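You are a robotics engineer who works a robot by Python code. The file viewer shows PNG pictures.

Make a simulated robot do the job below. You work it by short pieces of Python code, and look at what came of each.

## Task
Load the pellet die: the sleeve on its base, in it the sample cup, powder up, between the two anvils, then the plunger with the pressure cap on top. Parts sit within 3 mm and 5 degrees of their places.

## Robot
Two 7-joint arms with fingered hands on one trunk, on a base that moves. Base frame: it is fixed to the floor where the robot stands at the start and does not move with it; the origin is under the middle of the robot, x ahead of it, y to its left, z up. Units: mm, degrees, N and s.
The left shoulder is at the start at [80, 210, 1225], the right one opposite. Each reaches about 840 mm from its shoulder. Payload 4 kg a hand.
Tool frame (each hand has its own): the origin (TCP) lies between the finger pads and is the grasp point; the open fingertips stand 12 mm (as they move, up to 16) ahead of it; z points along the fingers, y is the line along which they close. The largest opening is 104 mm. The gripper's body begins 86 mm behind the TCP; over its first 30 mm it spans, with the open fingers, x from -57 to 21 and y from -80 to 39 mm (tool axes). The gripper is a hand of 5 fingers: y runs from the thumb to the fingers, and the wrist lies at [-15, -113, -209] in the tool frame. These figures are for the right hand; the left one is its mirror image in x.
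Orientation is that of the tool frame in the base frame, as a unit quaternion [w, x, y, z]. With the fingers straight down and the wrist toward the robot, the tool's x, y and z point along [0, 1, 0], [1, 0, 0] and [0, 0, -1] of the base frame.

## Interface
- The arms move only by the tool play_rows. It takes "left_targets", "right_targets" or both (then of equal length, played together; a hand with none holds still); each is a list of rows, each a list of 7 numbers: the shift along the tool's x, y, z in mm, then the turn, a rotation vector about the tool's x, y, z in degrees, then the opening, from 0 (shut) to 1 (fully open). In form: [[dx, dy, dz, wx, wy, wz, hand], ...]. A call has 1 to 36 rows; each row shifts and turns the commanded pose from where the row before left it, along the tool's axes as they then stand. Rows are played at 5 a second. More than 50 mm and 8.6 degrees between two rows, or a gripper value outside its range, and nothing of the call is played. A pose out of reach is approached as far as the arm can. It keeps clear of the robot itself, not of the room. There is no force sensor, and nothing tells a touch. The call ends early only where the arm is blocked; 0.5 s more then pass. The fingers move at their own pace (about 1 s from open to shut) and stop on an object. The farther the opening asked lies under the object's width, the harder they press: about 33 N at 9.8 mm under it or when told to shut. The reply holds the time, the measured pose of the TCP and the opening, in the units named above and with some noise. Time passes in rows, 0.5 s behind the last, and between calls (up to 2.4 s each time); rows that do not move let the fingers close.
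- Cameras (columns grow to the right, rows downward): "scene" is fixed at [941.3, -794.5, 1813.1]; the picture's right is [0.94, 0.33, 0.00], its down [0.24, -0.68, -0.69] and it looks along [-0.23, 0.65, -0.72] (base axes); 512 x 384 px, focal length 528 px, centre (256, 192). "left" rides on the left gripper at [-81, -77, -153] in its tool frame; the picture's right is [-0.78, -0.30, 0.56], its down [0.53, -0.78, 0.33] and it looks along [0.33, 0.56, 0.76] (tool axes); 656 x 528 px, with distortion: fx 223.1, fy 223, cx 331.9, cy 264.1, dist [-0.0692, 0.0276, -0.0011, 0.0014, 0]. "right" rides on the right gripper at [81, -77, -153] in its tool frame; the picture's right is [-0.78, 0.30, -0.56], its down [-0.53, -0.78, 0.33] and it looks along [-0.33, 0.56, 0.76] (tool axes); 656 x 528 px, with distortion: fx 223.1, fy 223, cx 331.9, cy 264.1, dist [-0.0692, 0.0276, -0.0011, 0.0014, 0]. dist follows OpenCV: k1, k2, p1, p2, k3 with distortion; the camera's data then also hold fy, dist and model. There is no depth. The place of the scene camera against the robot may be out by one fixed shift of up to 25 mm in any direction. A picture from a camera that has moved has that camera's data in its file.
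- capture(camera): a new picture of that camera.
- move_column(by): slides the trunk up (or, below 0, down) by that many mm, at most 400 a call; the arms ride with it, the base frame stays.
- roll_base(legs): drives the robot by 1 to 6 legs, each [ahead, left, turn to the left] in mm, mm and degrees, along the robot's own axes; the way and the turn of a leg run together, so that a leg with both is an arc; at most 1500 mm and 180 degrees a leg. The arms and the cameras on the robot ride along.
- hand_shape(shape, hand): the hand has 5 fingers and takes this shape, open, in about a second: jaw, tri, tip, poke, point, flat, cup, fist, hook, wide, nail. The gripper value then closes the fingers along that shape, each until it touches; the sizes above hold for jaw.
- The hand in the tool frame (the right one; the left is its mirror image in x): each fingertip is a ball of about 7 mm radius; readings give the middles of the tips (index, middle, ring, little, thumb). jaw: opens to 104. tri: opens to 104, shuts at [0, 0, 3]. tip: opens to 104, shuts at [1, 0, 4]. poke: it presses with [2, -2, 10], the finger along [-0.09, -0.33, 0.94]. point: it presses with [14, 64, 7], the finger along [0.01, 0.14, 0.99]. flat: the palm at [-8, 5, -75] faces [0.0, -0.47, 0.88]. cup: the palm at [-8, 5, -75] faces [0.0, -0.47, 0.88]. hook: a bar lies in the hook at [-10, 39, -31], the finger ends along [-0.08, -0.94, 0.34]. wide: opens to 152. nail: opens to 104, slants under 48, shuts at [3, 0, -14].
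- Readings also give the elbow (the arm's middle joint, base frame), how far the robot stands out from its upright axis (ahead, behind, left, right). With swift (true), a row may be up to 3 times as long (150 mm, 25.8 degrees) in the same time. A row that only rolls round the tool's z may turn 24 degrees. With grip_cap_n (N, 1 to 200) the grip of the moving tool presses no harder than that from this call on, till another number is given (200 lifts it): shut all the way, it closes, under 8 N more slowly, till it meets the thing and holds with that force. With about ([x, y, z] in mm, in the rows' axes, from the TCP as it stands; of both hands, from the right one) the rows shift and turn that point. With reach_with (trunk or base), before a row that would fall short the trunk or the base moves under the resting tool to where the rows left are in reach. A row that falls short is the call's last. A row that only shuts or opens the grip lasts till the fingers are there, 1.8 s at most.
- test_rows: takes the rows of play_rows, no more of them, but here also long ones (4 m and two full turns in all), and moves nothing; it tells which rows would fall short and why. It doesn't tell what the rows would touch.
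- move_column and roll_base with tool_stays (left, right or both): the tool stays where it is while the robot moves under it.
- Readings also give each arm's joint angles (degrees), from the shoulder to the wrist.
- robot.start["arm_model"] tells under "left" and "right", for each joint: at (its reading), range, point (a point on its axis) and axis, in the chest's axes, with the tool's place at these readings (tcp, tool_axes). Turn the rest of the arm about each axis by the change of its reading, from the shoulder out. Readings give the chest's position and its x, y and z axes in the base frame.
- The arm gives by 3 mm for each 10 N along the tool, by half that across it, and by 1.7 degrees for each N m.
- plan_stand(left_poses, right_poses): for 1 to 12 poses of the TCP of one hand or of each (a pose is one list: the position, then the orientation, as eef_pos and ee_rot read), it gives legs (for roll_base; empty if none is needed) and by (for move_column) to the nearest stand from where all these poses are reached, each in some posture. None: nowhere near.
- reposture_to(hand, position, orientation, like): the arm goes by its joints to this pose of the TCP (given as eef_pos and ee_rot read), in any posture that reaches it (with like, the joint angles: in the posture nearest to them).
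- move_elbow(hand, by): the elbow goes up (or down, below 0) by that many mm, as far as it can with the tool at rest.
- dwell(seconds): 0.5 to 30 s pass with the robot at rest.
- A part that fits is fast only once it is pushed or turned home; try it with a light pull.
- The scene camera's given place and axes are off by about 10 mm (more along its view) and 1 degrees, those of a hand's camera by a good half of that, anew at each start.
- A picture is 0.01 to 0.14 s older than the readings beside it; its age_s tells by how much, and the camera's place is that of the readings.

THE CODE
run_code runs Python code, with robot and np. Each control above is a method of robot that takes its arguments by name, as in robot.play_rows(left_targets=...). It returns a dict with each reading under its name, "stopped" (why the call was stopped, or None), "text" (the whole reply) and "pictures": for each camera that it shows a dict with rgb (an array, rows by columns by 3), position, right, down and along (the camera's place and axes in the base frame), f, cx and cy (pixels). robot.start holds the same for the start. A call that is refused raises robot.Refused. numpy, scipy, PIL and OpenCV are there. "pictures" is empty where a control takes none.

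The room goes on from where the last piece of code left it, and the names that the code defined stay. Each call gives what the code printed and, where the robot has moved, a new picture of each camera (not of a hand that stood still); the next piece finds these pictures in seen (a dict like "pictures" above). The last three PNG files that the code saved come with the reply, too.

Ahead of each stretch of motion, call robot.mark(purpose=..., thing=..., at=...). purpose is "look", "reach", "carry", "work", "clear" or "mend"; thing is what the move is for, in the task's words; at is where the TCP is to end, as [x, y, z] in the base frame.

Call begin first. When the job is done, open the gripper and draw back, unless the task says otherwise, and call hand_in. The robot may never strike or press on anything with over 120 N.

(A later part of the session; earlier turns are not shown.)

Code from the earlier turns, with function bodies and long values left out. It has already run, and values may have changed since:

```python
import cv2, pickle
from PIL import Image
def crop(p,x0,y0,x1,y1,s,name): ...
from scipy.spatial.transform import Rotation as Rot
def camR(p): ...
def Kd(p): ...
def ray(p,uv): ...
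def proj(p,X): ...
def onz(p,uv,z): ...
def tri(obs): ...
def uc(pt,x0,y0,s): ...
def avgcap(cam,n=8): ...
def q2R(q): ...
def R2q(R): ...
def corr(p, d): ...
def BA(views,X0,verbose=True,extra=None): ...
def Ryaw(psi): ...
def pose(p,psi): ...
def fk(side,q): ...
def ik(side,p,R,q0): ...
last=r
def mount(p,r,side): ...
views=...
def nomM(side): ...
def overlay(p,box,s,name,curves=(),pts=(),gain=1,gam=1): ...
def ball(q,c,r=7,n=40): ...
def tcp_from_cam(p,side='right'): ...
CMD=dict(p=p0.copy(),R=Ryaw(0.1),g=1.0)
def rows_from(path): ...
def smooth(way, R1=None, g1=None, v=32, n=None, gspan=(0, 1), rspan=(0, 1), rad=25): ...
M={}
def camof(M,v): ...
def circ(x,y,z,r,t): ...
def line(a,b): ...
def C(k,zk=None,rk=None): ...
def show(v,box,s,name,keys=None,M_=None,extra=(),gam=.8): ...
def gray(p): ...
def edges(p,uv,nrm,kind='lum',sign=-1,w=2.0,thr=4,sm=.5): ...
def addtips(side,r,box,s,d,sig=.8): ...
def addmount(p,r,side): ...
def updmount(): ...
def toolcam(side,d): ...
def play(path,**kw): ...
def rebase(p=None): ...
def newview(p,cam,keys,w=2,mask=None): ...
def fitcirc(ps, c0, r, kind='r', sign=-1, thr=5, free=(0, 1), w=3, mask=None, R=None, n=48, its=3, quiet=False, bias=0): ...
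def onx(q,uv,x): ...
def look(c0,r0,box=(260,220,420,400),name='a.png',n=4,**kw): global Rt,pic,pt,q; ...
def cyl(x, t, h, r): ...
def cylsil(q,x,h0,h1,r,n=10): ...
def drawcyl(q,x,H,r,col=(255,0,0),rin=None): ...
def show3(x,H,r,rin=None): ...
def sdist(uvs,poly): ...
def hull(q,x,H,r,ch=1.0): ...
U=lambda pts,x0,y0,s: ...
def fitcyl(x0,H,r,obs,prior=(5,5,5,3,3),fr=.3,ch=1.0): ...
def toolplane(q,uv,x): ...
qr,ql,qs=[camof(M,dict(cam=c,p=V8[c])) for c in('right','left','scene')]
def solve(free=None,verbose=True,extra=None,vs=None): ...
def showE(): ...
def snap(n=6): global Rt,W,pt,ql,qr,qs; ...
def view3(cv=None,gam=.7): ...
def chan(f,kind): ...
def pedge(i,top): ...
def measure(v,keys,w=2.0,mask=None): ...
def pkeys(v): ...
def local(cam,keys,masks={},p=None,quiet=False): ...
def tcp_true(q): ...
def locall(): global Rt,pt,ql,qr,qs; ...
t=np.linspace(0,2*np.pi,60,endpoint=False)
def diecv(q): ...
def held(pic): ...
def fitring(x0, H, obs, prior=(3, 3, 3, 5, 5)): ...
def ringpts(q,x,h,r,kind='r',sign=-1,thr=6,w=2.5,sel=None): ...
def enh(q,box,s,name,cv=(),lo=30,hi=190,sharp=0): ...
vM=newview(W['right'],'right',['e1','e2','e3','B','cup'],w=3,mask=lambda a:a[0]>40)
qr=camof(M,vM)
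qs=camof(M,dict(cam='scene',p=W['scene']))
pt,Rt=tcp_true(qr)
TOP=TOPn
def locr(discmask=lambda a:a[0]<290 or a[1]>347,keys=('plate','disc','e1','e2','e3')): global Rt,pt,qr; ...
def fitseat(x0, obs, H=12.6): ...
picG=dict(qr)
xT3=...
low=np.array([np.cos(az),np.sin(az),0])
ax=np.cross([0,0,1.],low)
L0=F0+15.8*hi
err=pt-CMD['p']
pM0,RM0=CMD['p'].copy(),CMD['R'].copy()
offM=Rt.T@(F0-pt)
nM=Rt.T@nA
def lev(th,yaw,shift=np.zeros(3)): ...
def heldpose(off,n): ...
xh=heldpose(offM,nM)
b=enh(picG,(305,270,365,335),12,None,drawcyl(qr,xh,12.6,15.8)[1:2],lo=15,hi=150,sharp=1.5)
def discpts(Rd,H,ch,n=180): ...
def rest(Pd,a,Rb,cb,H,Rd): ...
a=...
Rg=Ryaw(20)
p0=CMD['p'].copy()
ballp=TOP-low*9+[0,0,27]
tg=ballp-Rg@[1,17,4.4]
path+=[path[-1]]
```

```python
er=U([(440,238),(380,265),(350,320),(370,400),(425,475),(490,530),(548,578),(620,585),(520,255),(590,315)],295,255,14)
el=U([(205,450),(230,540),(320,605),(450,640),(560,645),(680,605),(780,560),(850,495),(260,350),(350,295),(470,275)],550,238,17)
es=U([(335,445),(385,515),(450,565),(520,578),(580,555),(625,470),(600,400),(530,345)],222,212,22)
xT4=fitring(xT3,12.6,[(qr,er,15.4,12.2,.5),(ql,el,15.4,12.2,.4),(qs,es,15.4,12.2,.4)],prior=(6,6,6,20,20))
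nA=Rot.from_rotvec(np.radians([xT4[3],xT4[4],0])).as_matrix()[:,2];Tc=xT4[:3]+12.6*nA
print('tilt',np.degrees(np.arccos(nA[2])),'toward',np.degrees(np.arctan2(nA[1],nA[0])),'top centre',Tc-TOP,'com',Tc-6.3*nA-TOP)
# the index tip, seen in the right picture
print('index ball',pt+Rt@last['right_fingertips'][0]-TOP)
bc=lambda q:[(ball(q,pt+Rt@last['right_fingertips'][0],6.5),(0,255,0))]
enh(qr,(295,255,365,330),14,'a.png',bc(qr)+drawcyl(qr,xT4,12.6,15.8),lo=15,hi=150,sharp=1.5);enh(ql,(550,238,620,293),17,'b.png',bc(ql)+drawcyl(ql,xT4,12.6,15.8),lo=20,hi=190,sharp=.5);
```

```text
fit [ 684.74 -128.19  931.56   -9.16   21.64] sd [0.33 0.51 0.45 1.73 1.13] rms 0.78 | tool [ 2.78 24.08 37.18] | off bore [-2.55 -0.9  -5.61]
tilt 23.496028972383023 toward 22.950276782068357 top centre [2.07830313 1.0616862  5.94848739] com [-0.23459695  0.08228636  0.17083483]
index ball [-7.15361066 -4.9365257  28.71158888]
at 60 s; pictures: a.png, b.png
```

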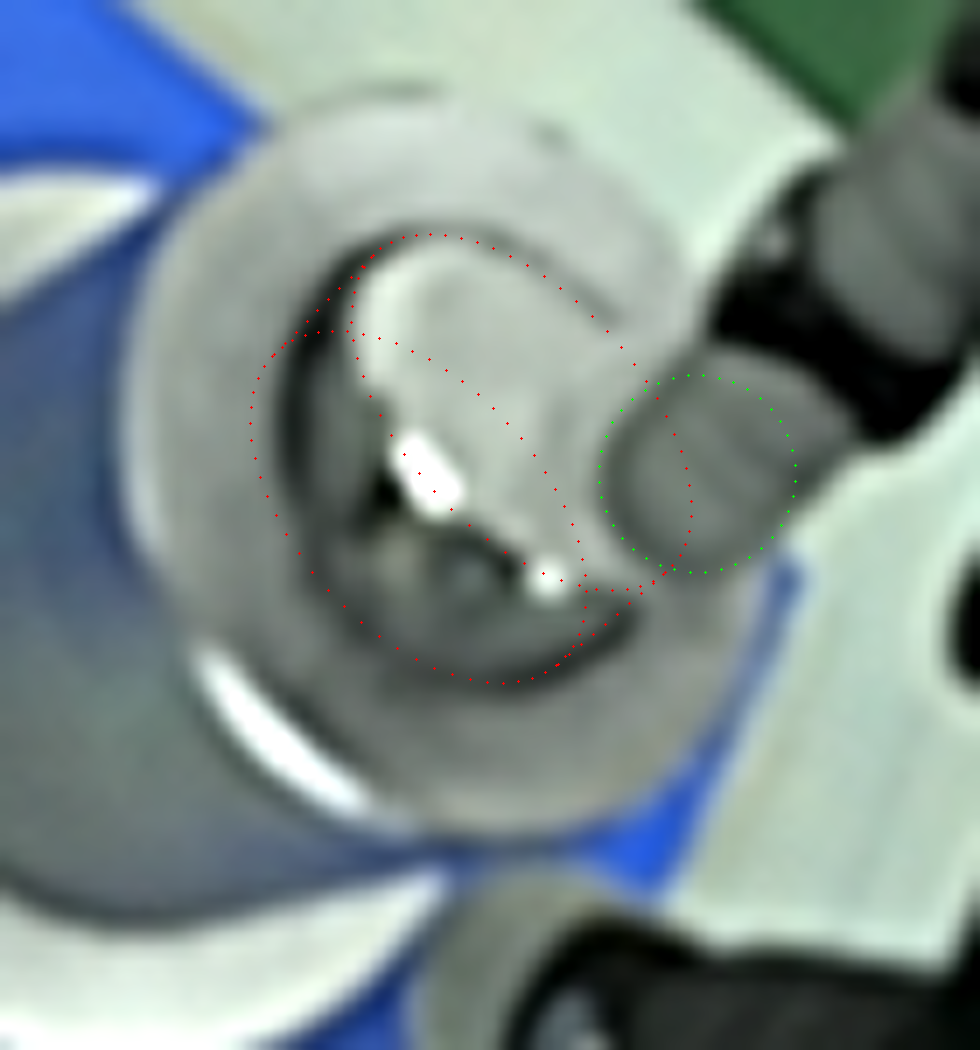

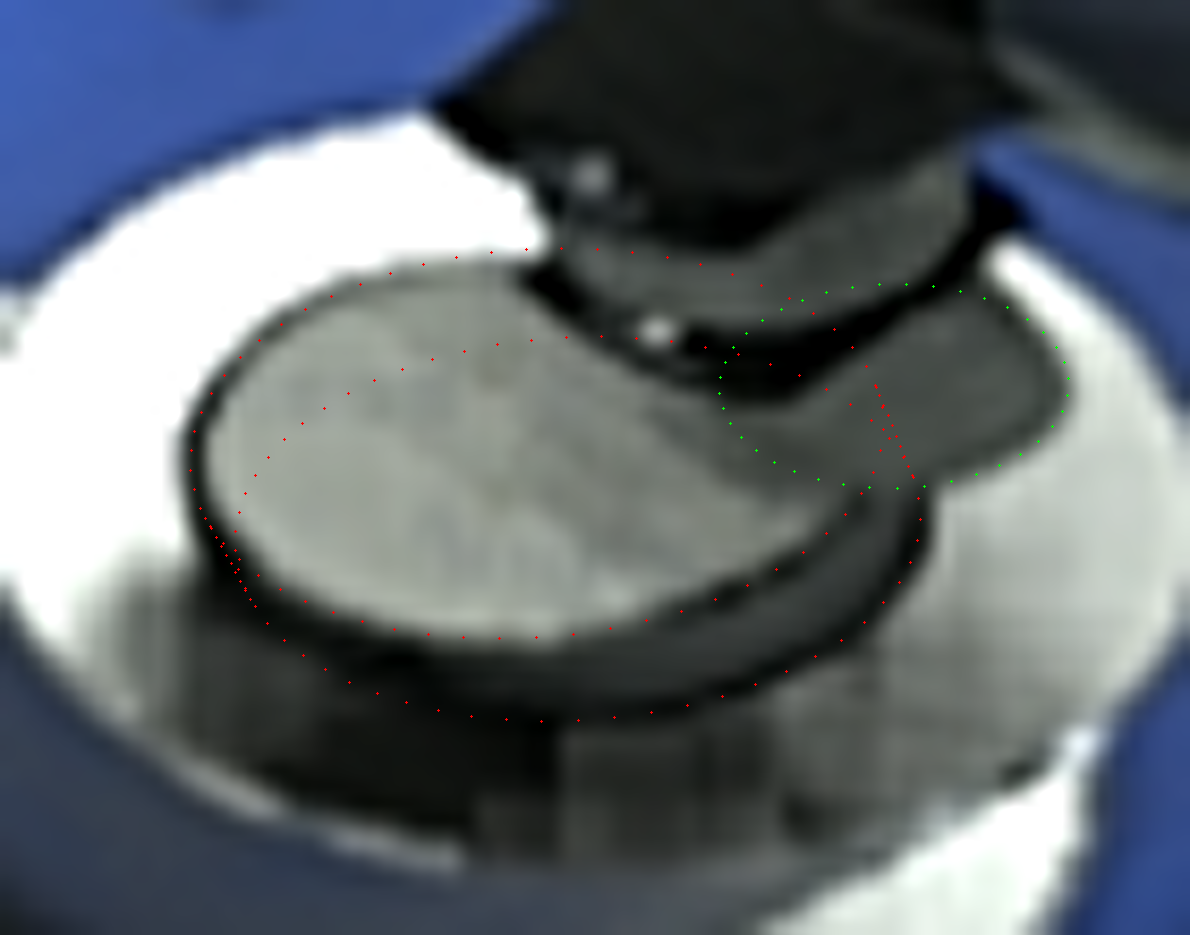

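```python
low=np.array([nA[0],nA[1],0]);low/=np.linalg.norm(low)
err=pt-CMD['p'];tipv=Rt@np.array(last['right_fingertips'][0])
def tipat(u,z): return (TOP+low*u+[0,0,z]-tipv-err,Rg,0.21)
robot.mark(purpose='mend',thing='first anvil',at=tipat(-10,13)[0].tolist())
path=[tipat(*a) for a in((-7.6,25),(-6.8,20.5),(-7.0,18),(-7.8,16.6),(-8.8,15.3),(-9.6,14.1),(-10.2,13),(-10.2,13))]
r=play(path)
snap(12);locall()
def v3(x=None):
    f=lambda q:diecv(q)+(drawcyl(q,x,12.6,15.8)[1:2] if x is not None else [])
    enh(qr,(295,255,375,335),12,'a.png',f(qr),lo=15,hi=150,sharp=1.5);enh(ql,(550,238,620,293),17,'b.png',f(ql),lo=20,hi=190,sharp=.5);enh(qs,(222,212,266,256),20,'c.png',f(qs),lo=10,hi=200)
v3(xT4);print('index ball',(pt+Rt@last['right_fingertips'][0]-TOP).round(1))
```

```text
t 61.9 stopped None cmd [ 661.7 -137.8  952.9] cam-tcp [ 663.05 -136.87  957.93] read [663.1, -137.8, 959.5] rot err [-0.03 -0.91 -0.13]
 open 21.1 [[-0.1, 17.8, 4.0], [-9.1, -4.2, -47.7], [-25.3, -6.3, -55.9], [-36.5, -8.8, -61.8], [-0.1, -18.1, 2.6]] q [60.2, 96.7, -109.6, 126.9, 46.6, -48.9, 66.0] elbow [461.5, -455.7, 1268.4]
right dpos [ 0.41 -0.48  1.29] drot [-0.03  0.15  0.  ] rms 0.41 {'ep00': 16, 'ep10': 16, 'ep21': 7, 'ep31': 7, 'disc': 15, 'e1': 14, 'e3': 22, 'e4': 30}
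left dpos [ 0.43 -0.76 -0.26] drot [-0.04 -0.01 -0.11] rms 0.3 {'ep00': 16, 'ep11': 12, 'ep21': 4, 'ep31': 16, 'disc': 13, 'e1': 20, 'e4': 30}
scene dpos [0. 0. 0.] drot [-0.  0.  0.] rms 0.52 {'ep01': 5, 'ep11': 7, 'ep20': 16, 'ep30': 16, 'disc': 11, 'e1': 30, 'e2': 30, 'e3': 30, 'e4': 30}
true tcp [ 663.08 -137.43  958.98] cmd [ 661.74 -137.79  952.85] rot [-0.06 -0.76 -0.13]
index ball [-7.4 -4.2 18. ]
at 62 s; pictures: scene, right, a.png, b.png, c.png
```

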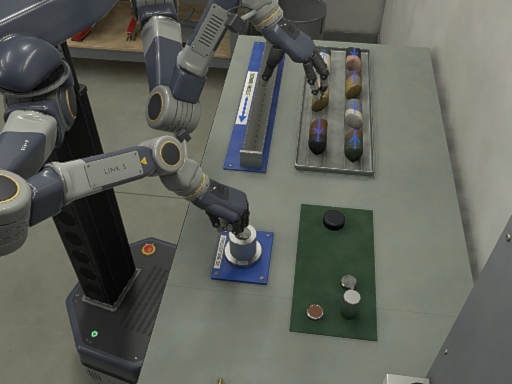

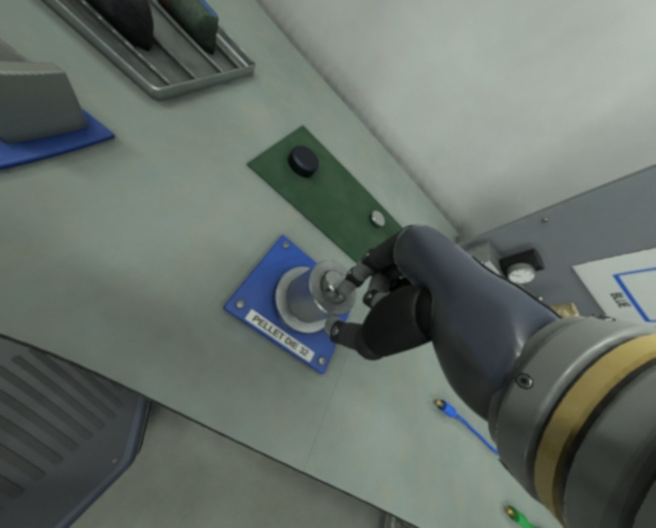

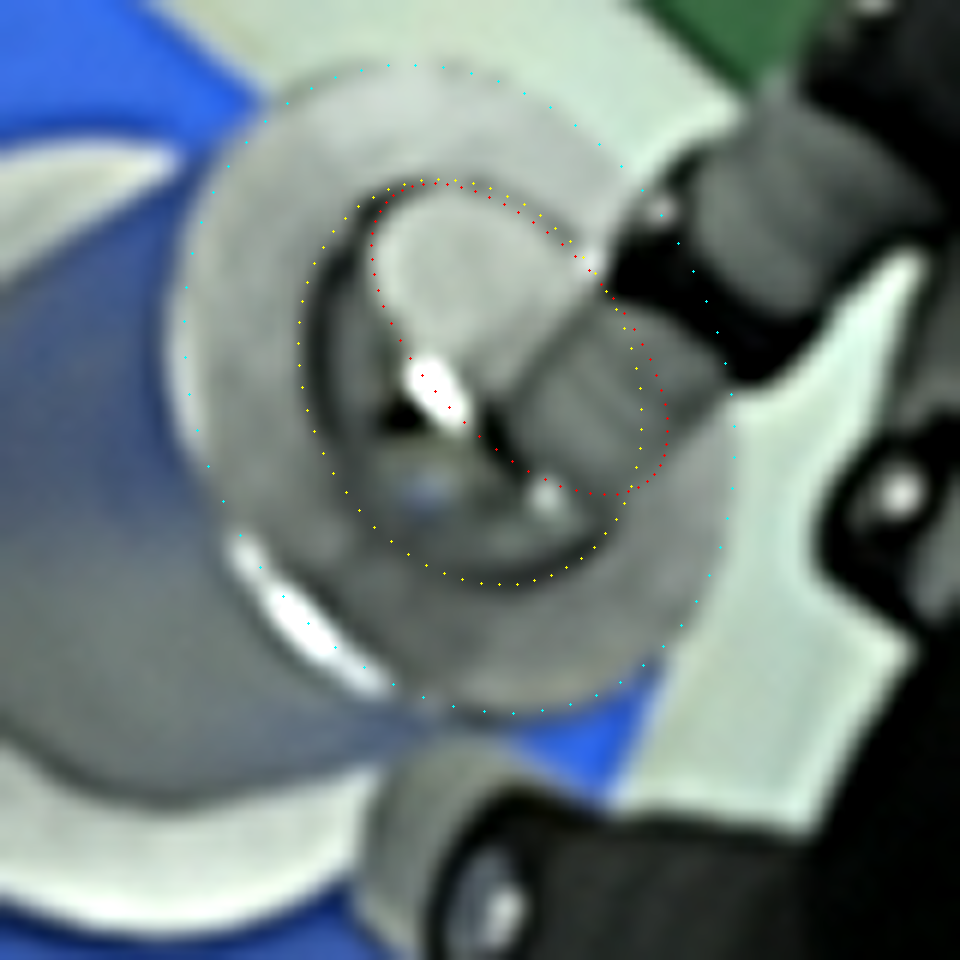

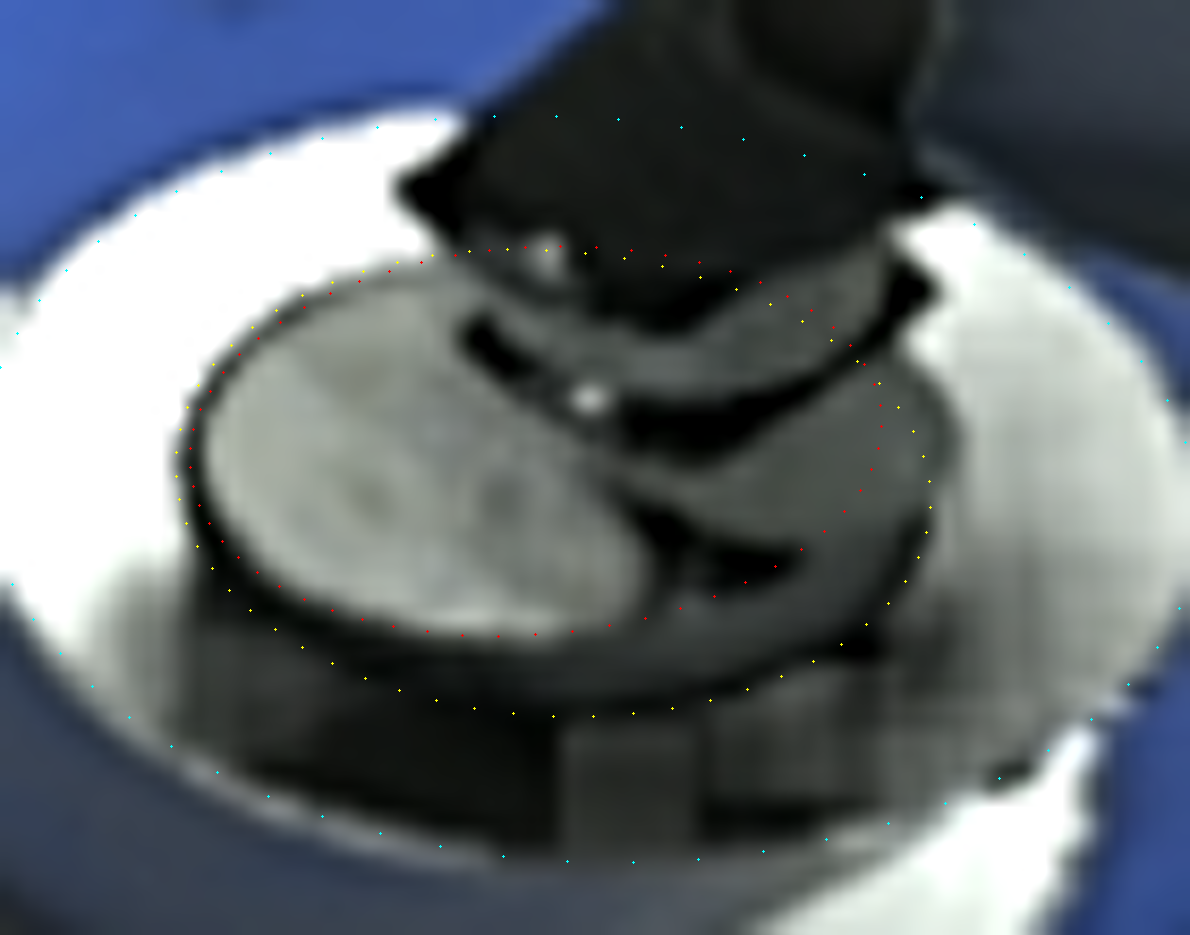

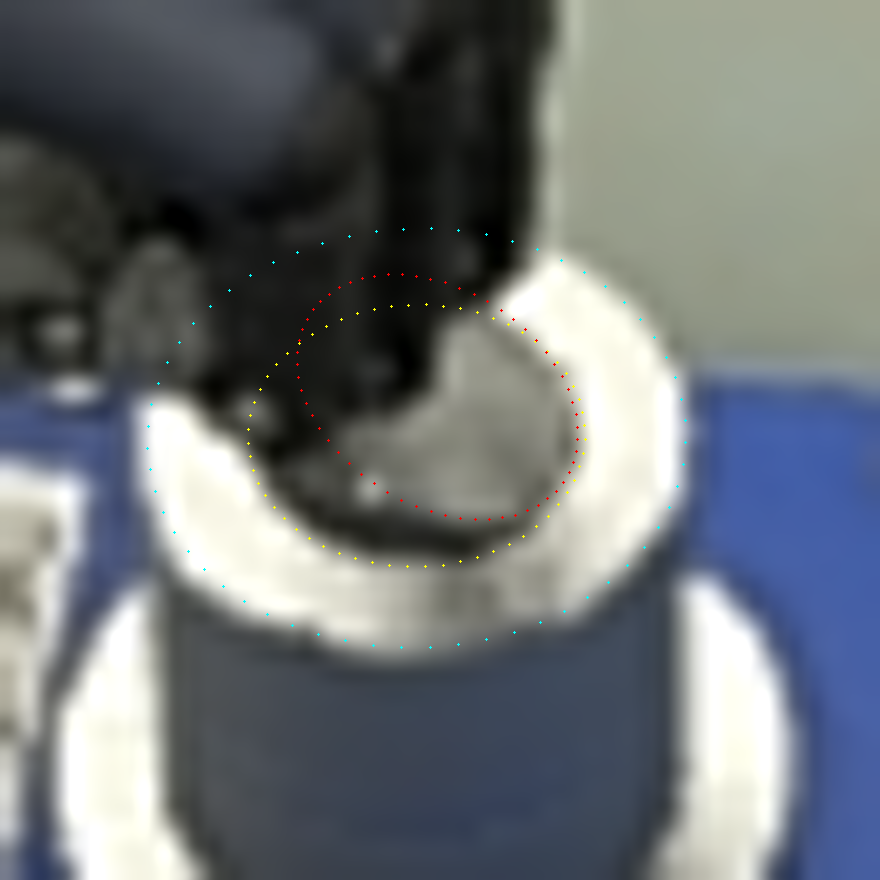

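```python
path=[tipat(*a) for a in((-10.6,14.2),(-11.2,15.3),(-12.0,16.1),(-12.8,16.5),(-12.8,16.5),(-12.8,16.5))]
r=play(path)
snap(12);locall()
v3(xT4);b=pt+Rt@last['right_fingertips'][0]-TOP;print('index ball',b.round(1),b@low)
```

```text
t 63.4 stopped None cmd [ 659.4 -138.8  956.4] cam-tcp [ 657.73 -139.86  955.87] read [658.2, -141.0, 956.7] rot err [-0.3   0.06 -0.17]
 open 23.2 [[1.6, 16.6, 3.3], [-9.1, -4.2, -47.7], [-25.3, -6.3, -55.9], [-36.5, -8.8, -61.8], [-0.1, -18.1, 2.6]] q [60.5, 96.9, -109.8, 127.4, 47.5, -49.1, 65.7] elbow [463.7, -459.6, 1267.4]
right dpos [0.75 0.33 1.09] drot [0.01 0.11 0.02] rms 0.45 {'ep00': 16, 'ep10': 16, 'ep21': 8, 'ep31': 7, 'disc': 13, 'e1': 14, 'e3': 23, 'e4': 30}
left dpos [ 0.31 -0.68 -0.47] drot [-0.05 -0.02 -0.12] rms 0.33 {'ep00': 16, 'ep11': 12, 'ep21': 5, 'ep31': 16, 'disc': 18, 'e1': 20, 'e4': 30}
scene dpos [ 0. -0.  0.] drot [-0.  0.  0.] rms 0.51 {'ep01': 5, 'ep11': 6, 'ep20': 16, 'ep30': 16, 'disc': 11, 'e1': 30, 'e2': 30, 'e3': 30, 'e4': 30}
true tcp [ 658.2  -139.47  956.74] cmd [ 659.35 -138.81  956.35] rot [-0.29  0.17 -0.16]
index ball [-14.   -5.   16.2] -14.884317157733387
at 63 s; pictures: scene, right, a.png, b.png, c.png
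```

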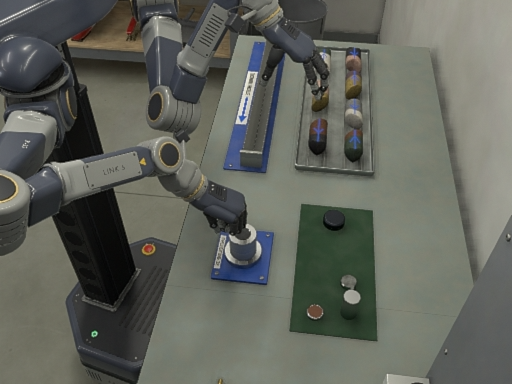

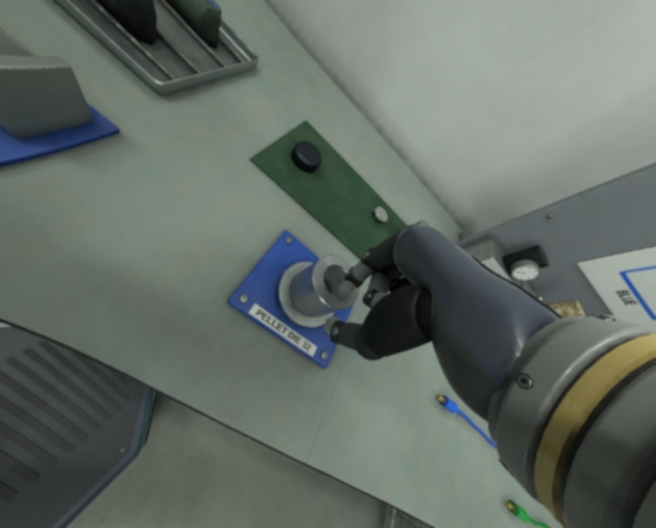

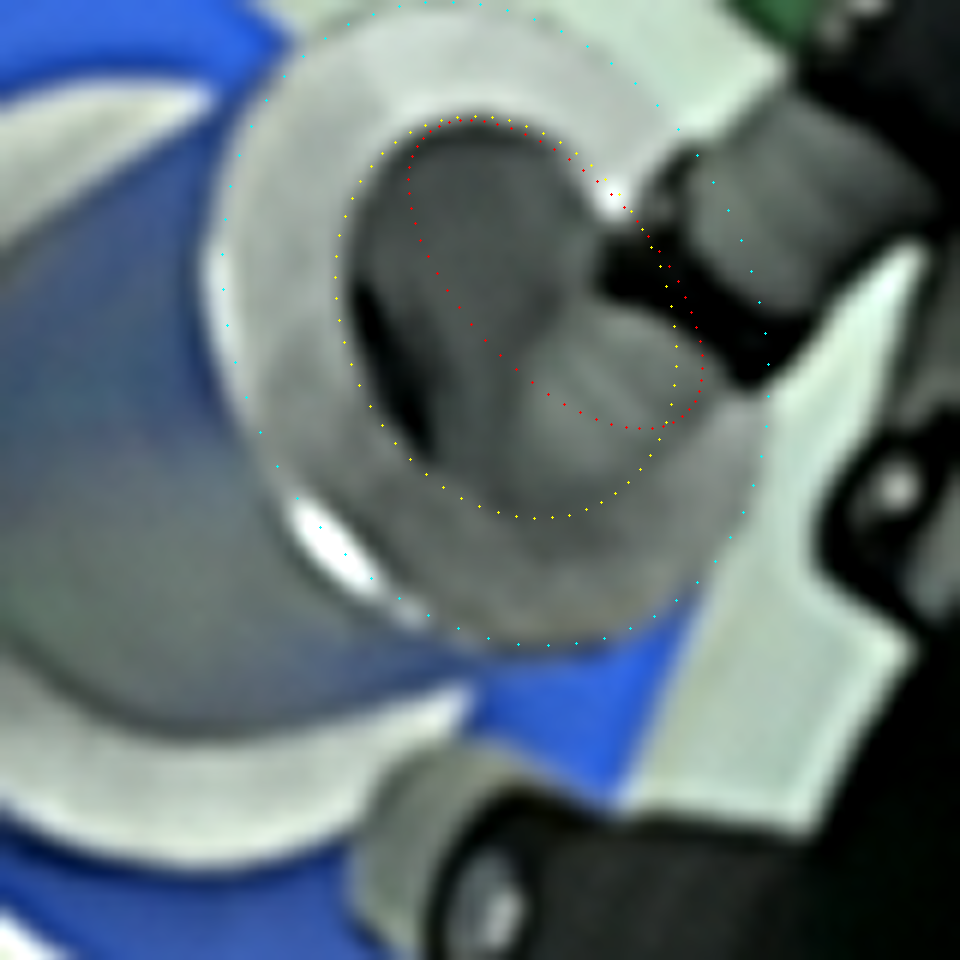

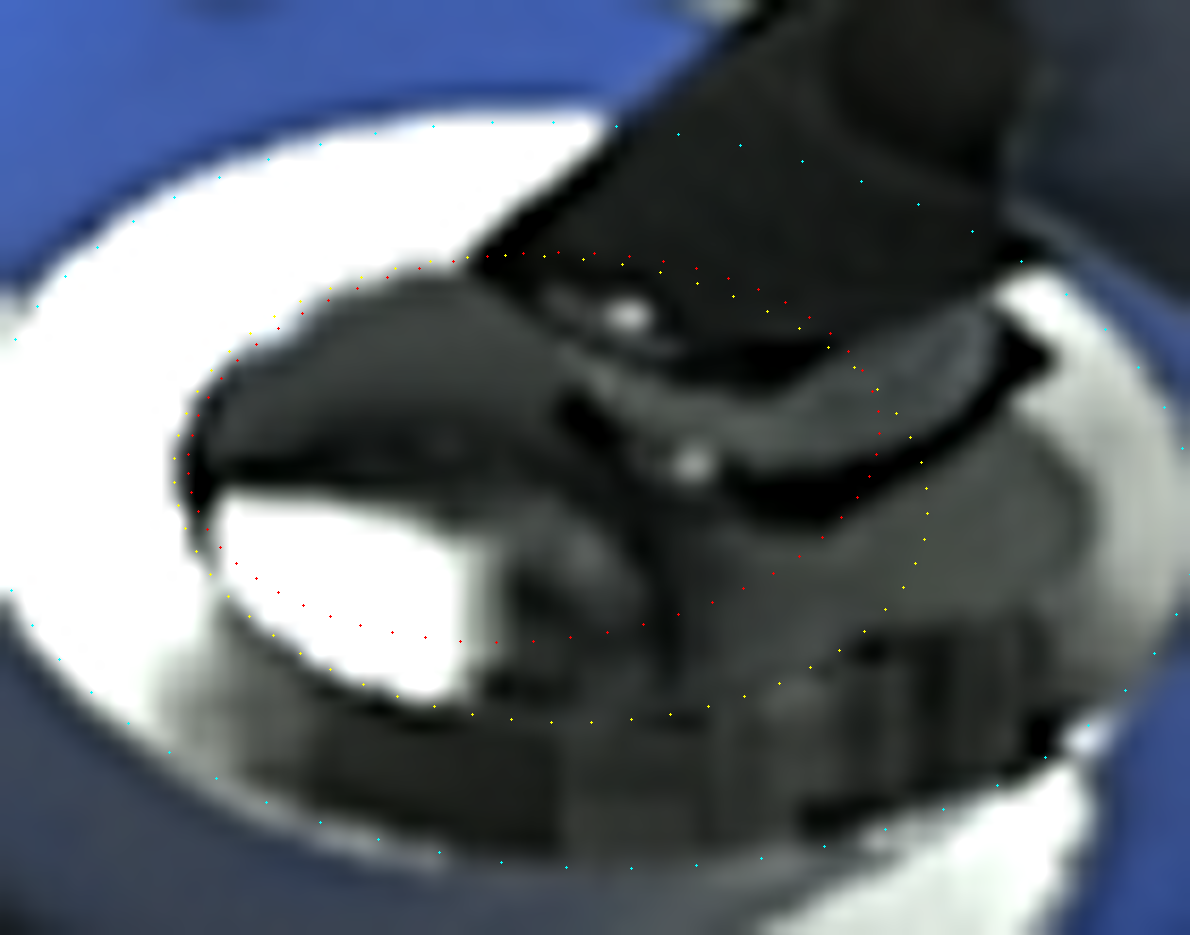

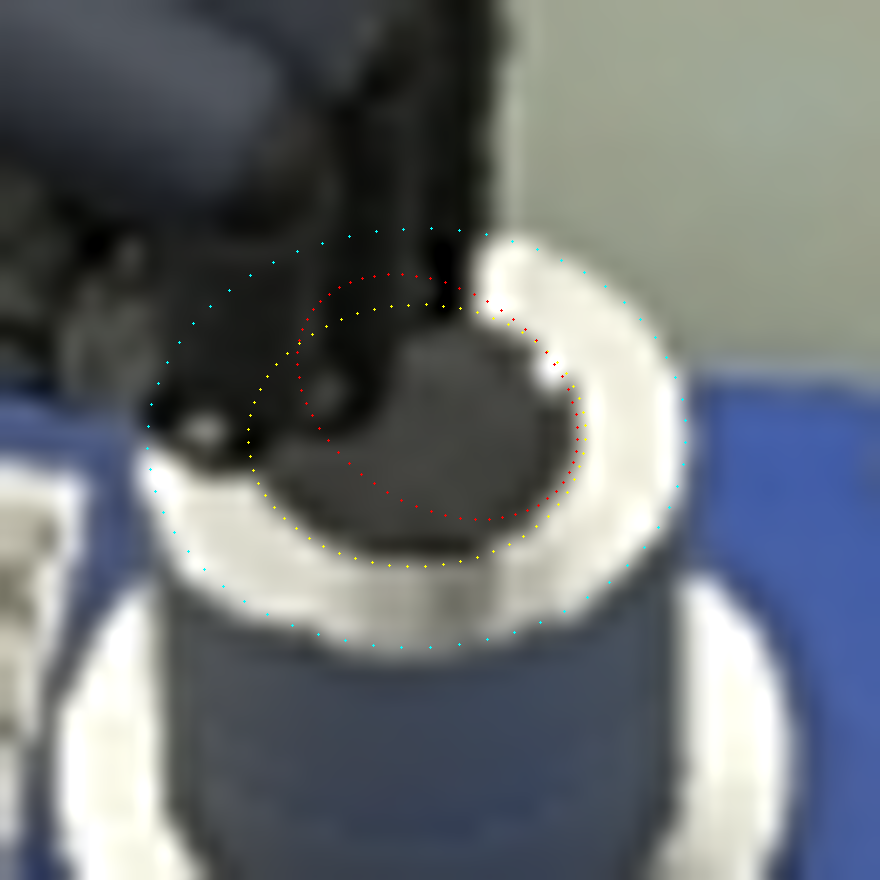

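```python
err=pt-CMD['p'];p0=CMD['p'].copy()
Rc=Ryaw(-15)
C0=np.array([M['cupx'],M['cupy'],M['mz']+14.6])
robot.mark(purpose='reach',thing='sample cup',at=C0.tolist())
r=play(smooth([p0+[8,-3,22],[740,-160,990]],Ryaw(10),0.5,n=6,rad=15))
r=robot.hand_shape(shape='tri',hand='right');CMD['g']=1.0
path=smooth([C0+[-15,6,75]-err,C0+[0,0,18]-err],Rc,0.42,v=32,rad=35,gspan=(0,.6));path+=[path[-1]]
print([(a.round().tolist(),round(float(g),2)) for a,_,g in path])
r=play(path)
snap(10)
ql=local('left',['plate','disc','e1','e4'],{'disc':lambda a:a[1]>290 or a[0]<538,'e1':lambda a:a[0]<520})
zs=M['bossz']+12.6
enh(ql,(550,238,620,293),17,'b.png',diecv(ql)+[(proj(ql,circ(TOP[0],TOP[1],zs,15.8,t)),(255,0,0)),(proj(ql,circ(TOP[0],TOP[1],M['bossz'],15.8,t)),(0,255,0))],lo=10,hi=230)
enh(qr,(280,240,400,370),8,'a.png',lo=10,hi=170,sharp=.8);
```

```text
t 64.9 stopped None cmd [ 740. -160.  990.] cam-tcp [ 739.02 -160.02  990.69] read [737.1, -159.8, 990.7] rot err [-0.24  0.21  0.01]
 open 50.8 [[-0.5, 32.9, 4.2], [-9.1, -4.2, -47.7], [-25.3, -6.3, -55.9], [-36.5, -8.8, -61.8], [-0.2, -32.6, 2.8]] q [55.5, 97.6, -100.9, 113.1, 60.4, -54.6, 60.2] elbow [483.2, -445.4, 1270.5]
[([746.0, -162.0, 988.0], 0.89), ([761.0, -168.0, 983.0], 0.79), ([784.0, -177.0, 975.0], 0.68), ([810.0, -187.0, 966.0], 0.57), ([838.0, -198.0, 956.0], 0.46), ([860.0, -206.0, 938.0], 0.42), ([869.0, -210.0, 915.0], 0.42), ([873.0, -212.0, 898.0], 0.42), ([875.0, -213.0, 892.0], 0.42), ([875.0, -213.0, 892.0], 0.42)]
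t 68.2 stopped None cmd [ 874.9 -212.6  892. ] cam-tcp [ 872.48 -212.1   890.9 ] read [872.1, -212.2, 892.1] rot err [-0.12  0.04  0.14]
 open 44.1 [[8.9, 29.4, 4.5], [-9.3, 28.2, 4.5], [-25.5, -7.0, -54.8], [-37.0, -7.9, -61.7], [0.0, -30.3, 2.9]] q [39.0, 84.0, -108.2, 77.5, 50.2, -53.9, 72.8] elbow [550.2, -393.3, 1198.1]
left dpos [ 0.27 -0.79 -0.48] drot [-0.03 -0.02 -0.12] rms 0.34 {'ep00': 16, 'ep11': 12, 'ep21': 13, 'ep31': 16, 'disc': 17, 'e1': 20, 'e4': 30}
at 68 s; pictures: scene, right, b.png, a.png
```

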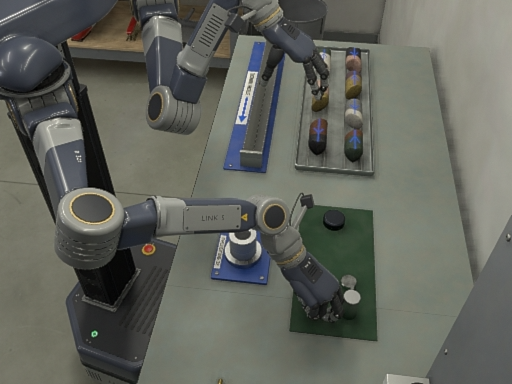

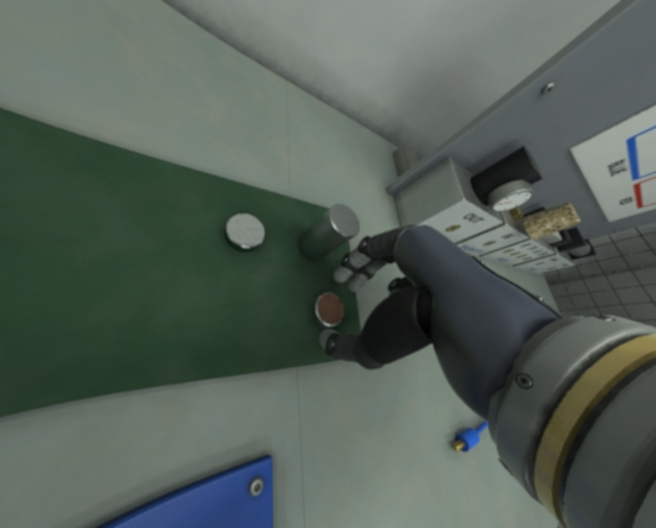

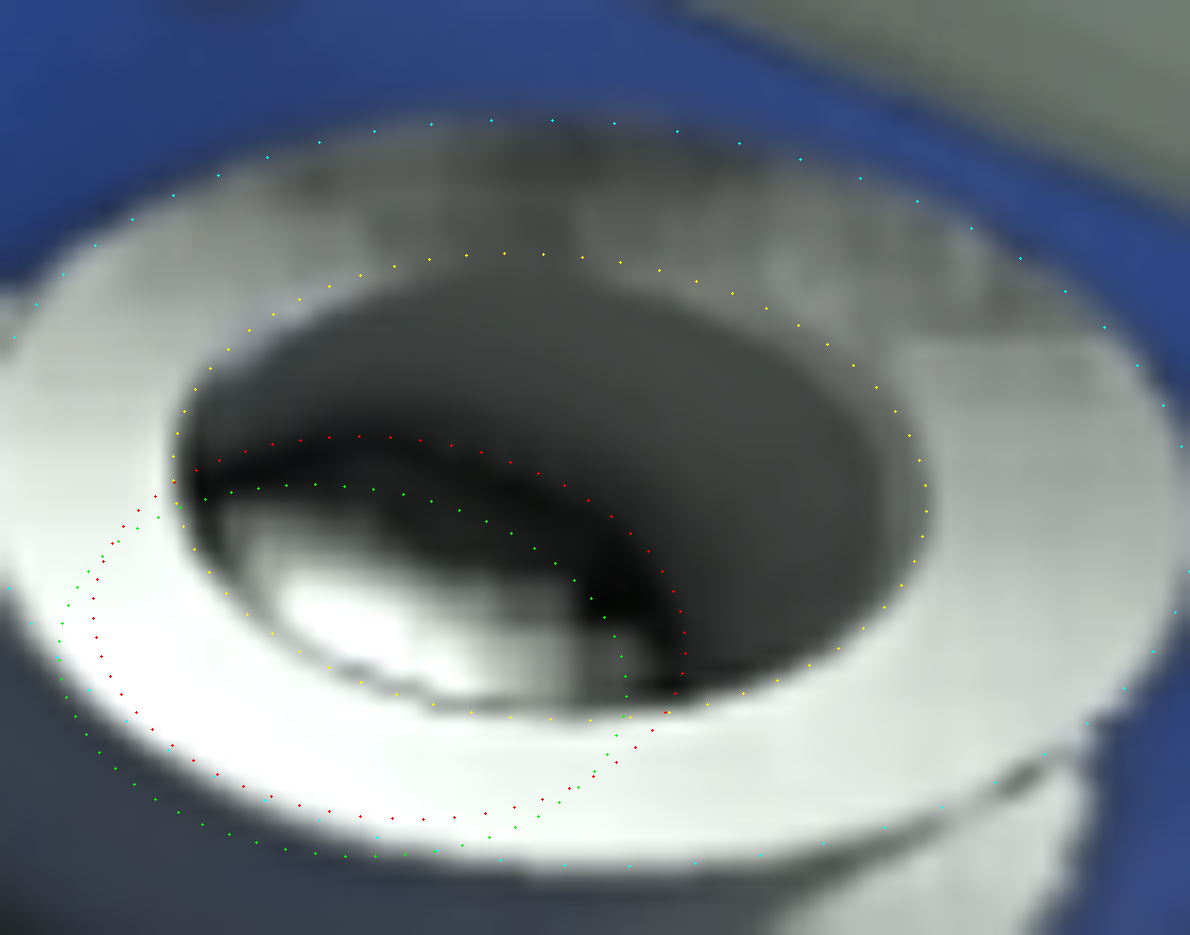

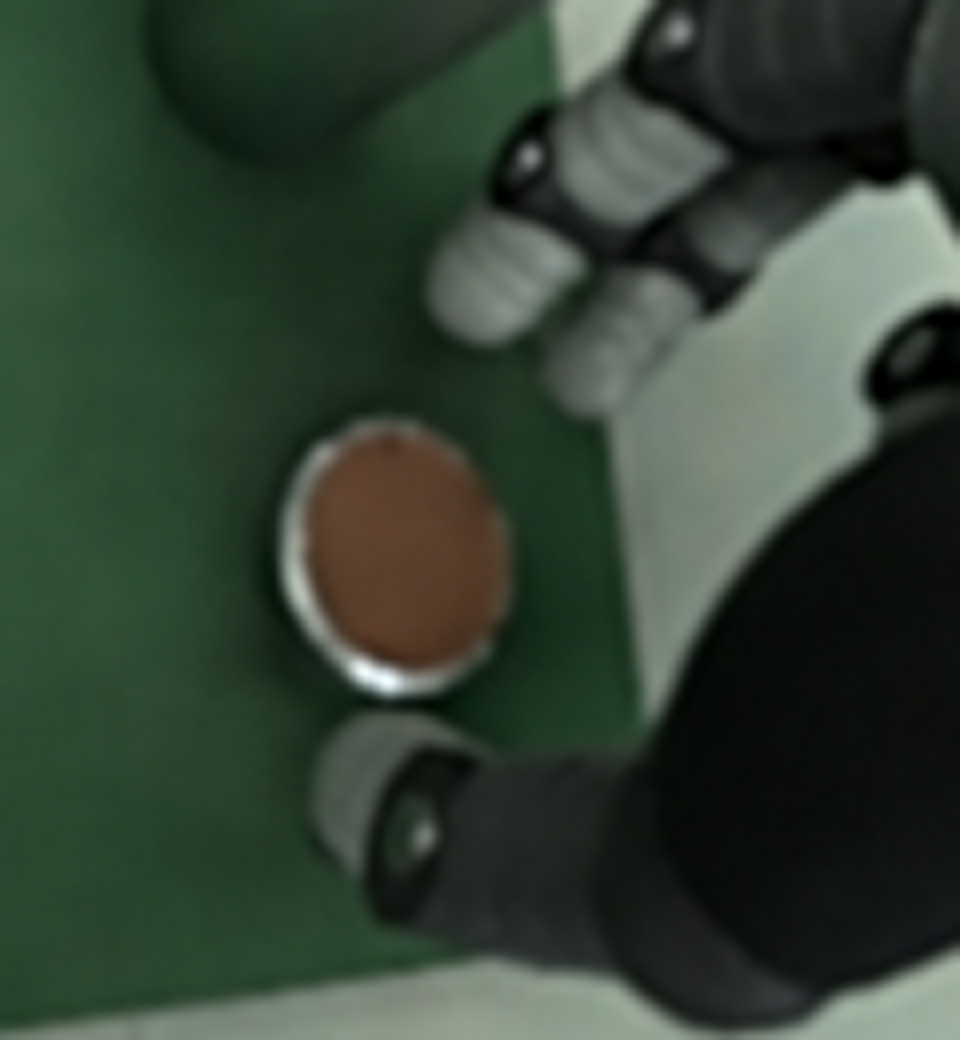

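```python
vC=newview(W['right'],'right',['e1','e2','e3','B','cup'],w=3,mask=lambda a:30<a[0]<361)
measure(vC,pkeys(vC),w=3)
info=solve(verbose=False)
measure(vC,['e1','e2','e3','B','cup'],w=1.5,mask=lambda a:30<a[0]<361);info=solve(verbose=False)
print({k:a for k,a in info.items() if k[0]==len(views)-1},{k:round(float(M[k]),2) for k in M if k[:3] in('cup','mz','top','Bz','Bx','By','plg')})
TOP=np.array([M['topx'],M['topy'],M['topz']])
qr=camof(M,vC);pt,Rt=tcp_true(qr);print('true',pt,'cmd',CMD['p'])
xc=np.array([M['cupx'],M['cupy'],M['mz'],0,0]);ims=[]
for v in(vC,vM,views[6],views[2],views[4],views[0]):
    q=camof(M,v);u=proj(q,xc[:3]+[0,0,6])[0].astype(int);h=22 if v is vC or v is views[6] else 14
    box=(u[0]-h,u[1]-h,u[0]+h,u[1]+h)
    im=enh(q,box,14,None,drawcyl(q,xc,12.2,15.8)[:2],lo=0,hi=130,sharp=.7);ims.append(cv2.resize(im,(480,480),interpolation=cv2.INTER_AREA))
Image.fromarray(np.vstack([np.hstack(ims[:3]),np.hstack(ims[3:])])).save('a.png')
```

```text
{(15, 'e1'): (17, 0.12, 0.15), (15, 'e2'): (12, 0.02, 0.28), (15, 'e3'): (21, 0.01, 0.05), (15, 'B'): (32, -0.02, 0.39), (15, 'cup'): (32, 0.07, 0.2), (15, 'ep21'): (5, 0.15, 0.04), (15, 'ep30'): (7, 0.17, 0.18)} {'mz': 859.95, 'Bx': 919.55, 'By': -120.99, 'Bz': 872.64, 'cupx': 873.63, 'cupy': -213.25, 'cupz': 872.16, 'cupr': 14.14, 'plgx': 935.69, 'plgy': -187.52, 'plgz': 920.32, 'plgr': 15.45, 'topx': 687.2, 'topy': -127.2, 'topz': 937.39, 'topr': 28.04}
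true [ 872.98427419 -212.23817407  890.22633379] cmd [ 874.92618308 -212.55715815  892.01517547]
at 68 s; pictures: a.png
```

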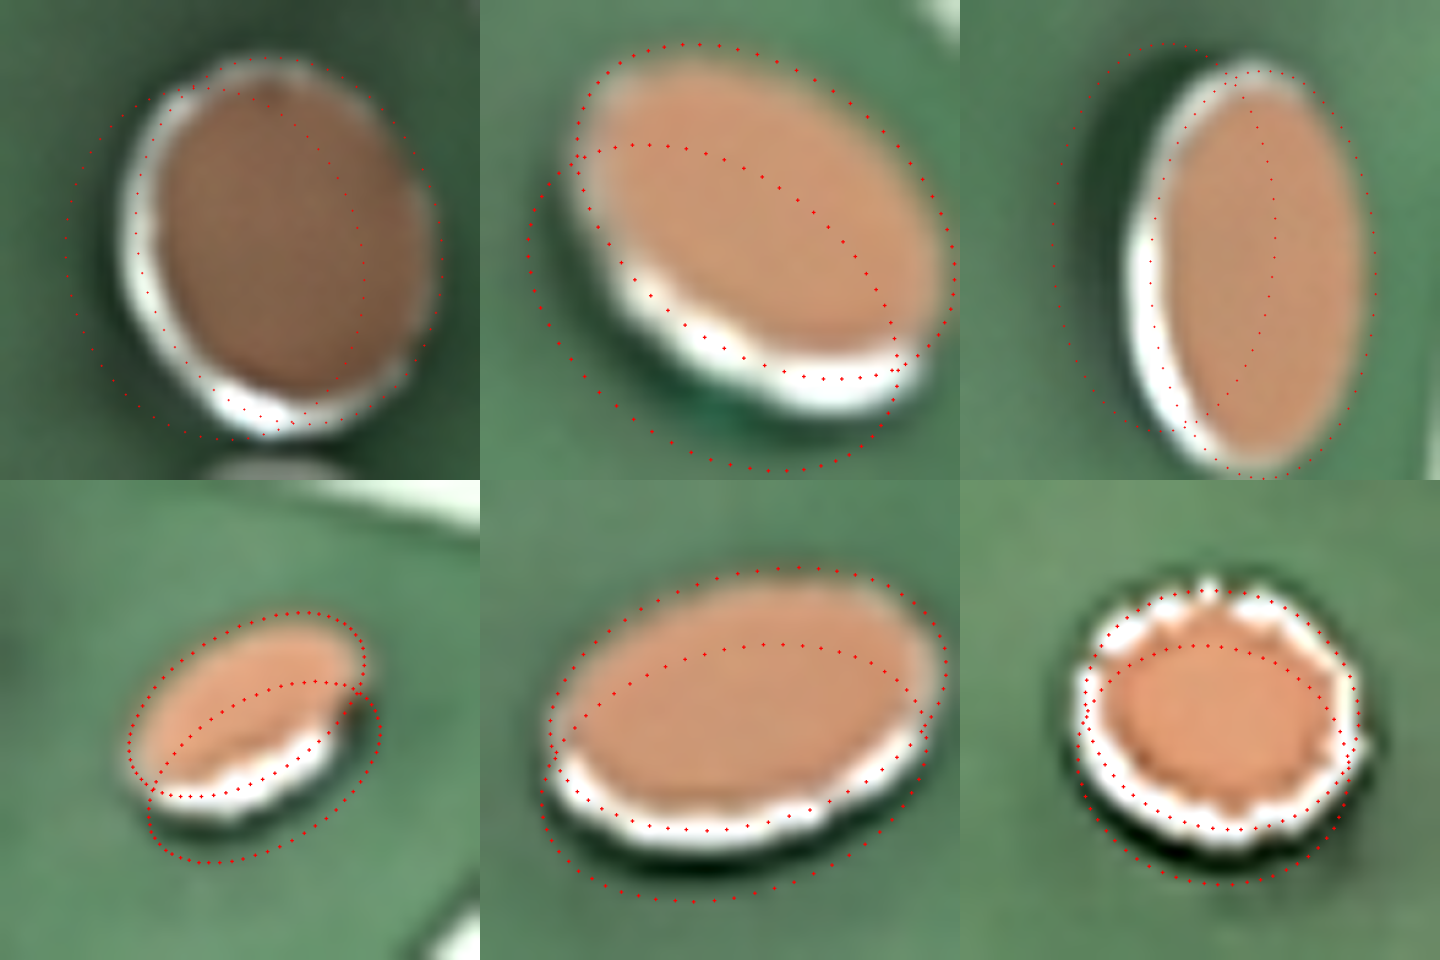

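```python
_chan2=chan
def chan(f,kind):
    if kind=='b': return f[...,2]
    if kind=='g': return f[...,1]
    return _chan2(f,kind)
qs_=[camof(M,v) for v in(vC,vM,views[6],views[5],views[4],views[0])]
c=[M['cupx'],M['cupy'],M['mz']+10.5]
x,_=fitcirc(qs_,c,15.8,'b',-1,6,free=(0,1,2,3),w=2,bias=-.2);print('cup rim over mat',x[2]-M['mz'])
c=[M['Bx'],M['By'],M['mz']+12.5];qb=[camof(M,v) for v in(vC,vM,views[4],views[3],views[0])]
x,_=fitcirc(qb,c,15.8,'b',-1,6,free=(0,1,2,3),w=2,bias=-.2);print('anvil rim over mat',x[2]-M['mz'])
ims=[]
for v,k in((vC,'cup'),(views[6],'cup'),(vM,'cup'),(vC,'B'),(vM,'B'),(views[6],'A')):
    xc=np.array([M[k+'x'],M[k+'y'],M['mz'],0,0]);q=camof(M,v);u=proj(q,xc[:3]+[0,0,6])[0].astype(int);h=26 if not(v is vM and k=='cup') else 16
    box=(u[0]-h,u[1]-h,u[0]+h,u[1]+h)
    im=enh(q,box,12,None,drawcyl(q,xc,10.3 if k=='cup' else 12.6,15.8)[:2],lo=10,hi=80,sharp=.7);ims.append(cv2.resize(im,(480,480),interpolation=cv2.INTER_AREA))
Image.fromarray(np.vstack([np.hstack(ims[:3]),np.hstack(ims[3:])])).save('a.png')
```

```text
circle [ 873.34 -213.11  870.46   16.09] n 232 rms 0.25
cup rim over mat 10.504387523009541
circle [ 919.64 -121.01  872.59   15.73] n 239 rms 0.34
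anvil rim over mat 12.640373526354438
at 68 s; pictures: a.png
```

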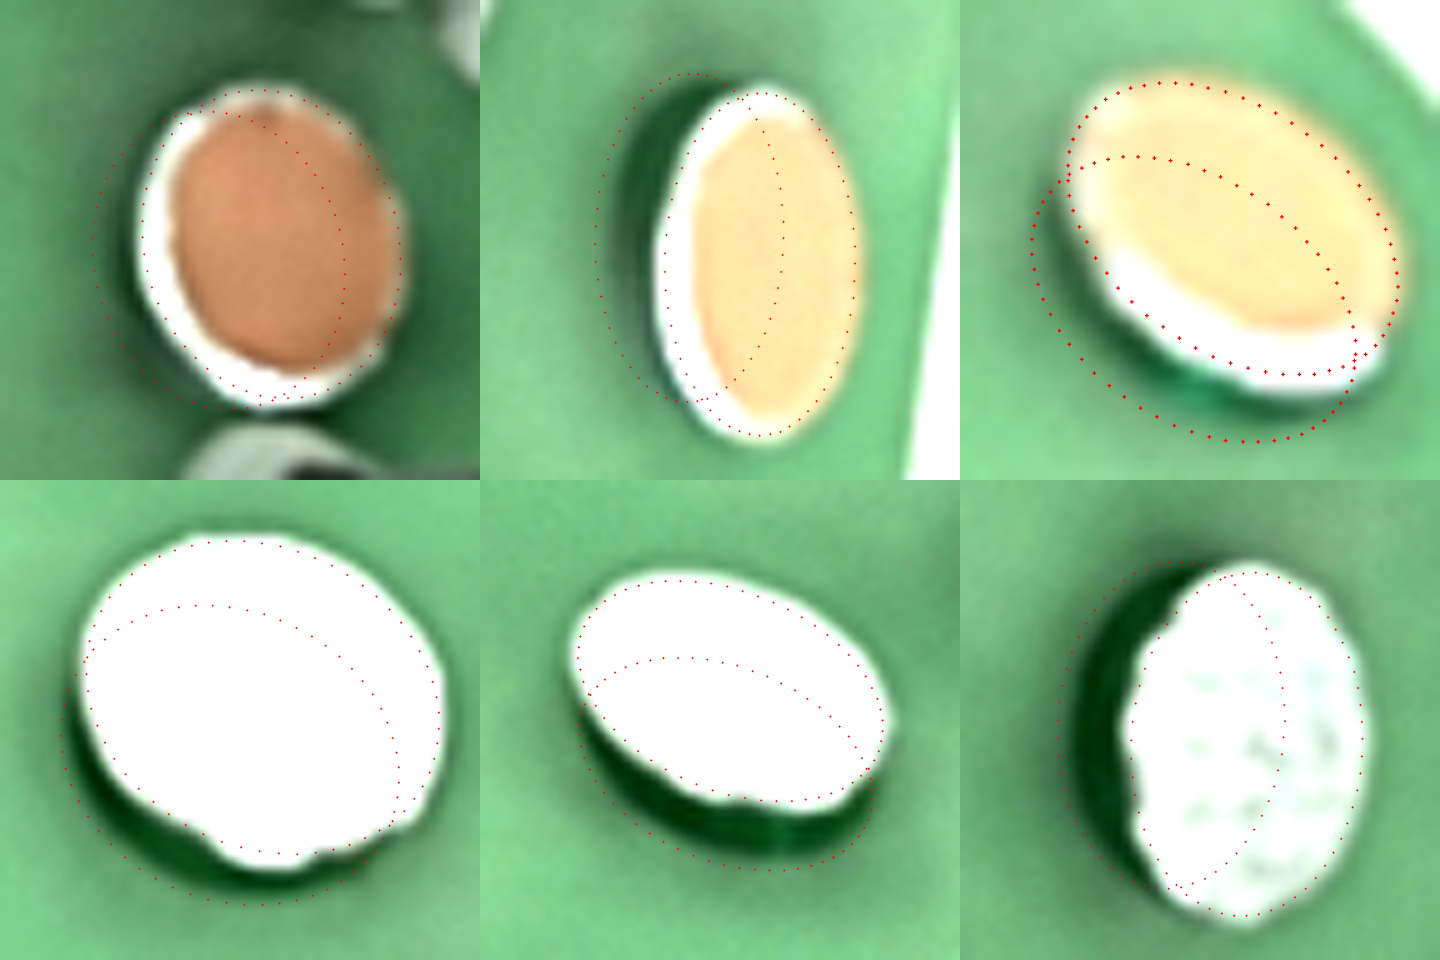

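```python
err=pt-CMD['p'];CUP=np.array([873.5,-213.2,0])
tgT=np.array([CUP[0],CUP[1],874.6])-Rc@[-0.1,0.6,0]
robot.mark(purpose='reach',thing='sample cup',at=tgT.tolist())
path=smooth([tgT-err],Rc,0.385,n=4);path+=[path[-1]]
r=play(path)
snap(8)
def locm(keys=('plate','e1','e2','e3','B','cup')):
    global qr,pt,Rt
    m=lambda a:30<a[0]<361
    qr=local('right',list(keys),{k:m for k in('e1','e2','e3','e4')});pt,Rt=tcp_true(qr);print('true tcp',pt.round(2),'cmd',CMD['p'].round(2),'rot',Rot.from_matrix(Rt@Ryaw(0).T).as_rotvec(degrees=True).round(2))
locm();print('cup in tool',(Rt.T@([CUP[0],CUP[1],871.3]-pt)).round(2))
enh(qr,(300,250,390,360),9,'a.png',lo=10,hi=150,sharp=.8);
```

```text
t 69.5 stopped None cmd [ 874.9 -213.3  876.4] cam-tcp [ 875.2  -212.61  874.24] read [873.7, -213.1, 877.0] rot err [-0.07  0.01  0.1 ]
 open 40.0 [[9.0, 27.0, 3.7], [-9.3, 27.3, 4.3], [-24.3, -7.0, -55.5], [-35.9, -9.4, -62.2], [0.6, -28.0, 2.9]] q [38.6, 81.9, -108.9, 75.9, 48.4, -52.7, 73.0] elbow [556.4, -394.8, 1187.5]
right dpos [-1.44 -0.63 -0.31] drot [-0.07 -0.13  0.01] rms 0.85 {'ep30': 7, 'e1': 18, 'e3': 20, 'B': 31, 'cup': 32}
true tcp [ 874.13 -213.42  874.19] cmd [ 874.89 -213.27  876.39] rot [ -0.12  -0.14 -14.89]
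cup in tool [ 0.06 -0.67  2.89]
at 70 s; pictures: scene, right, a.png
```

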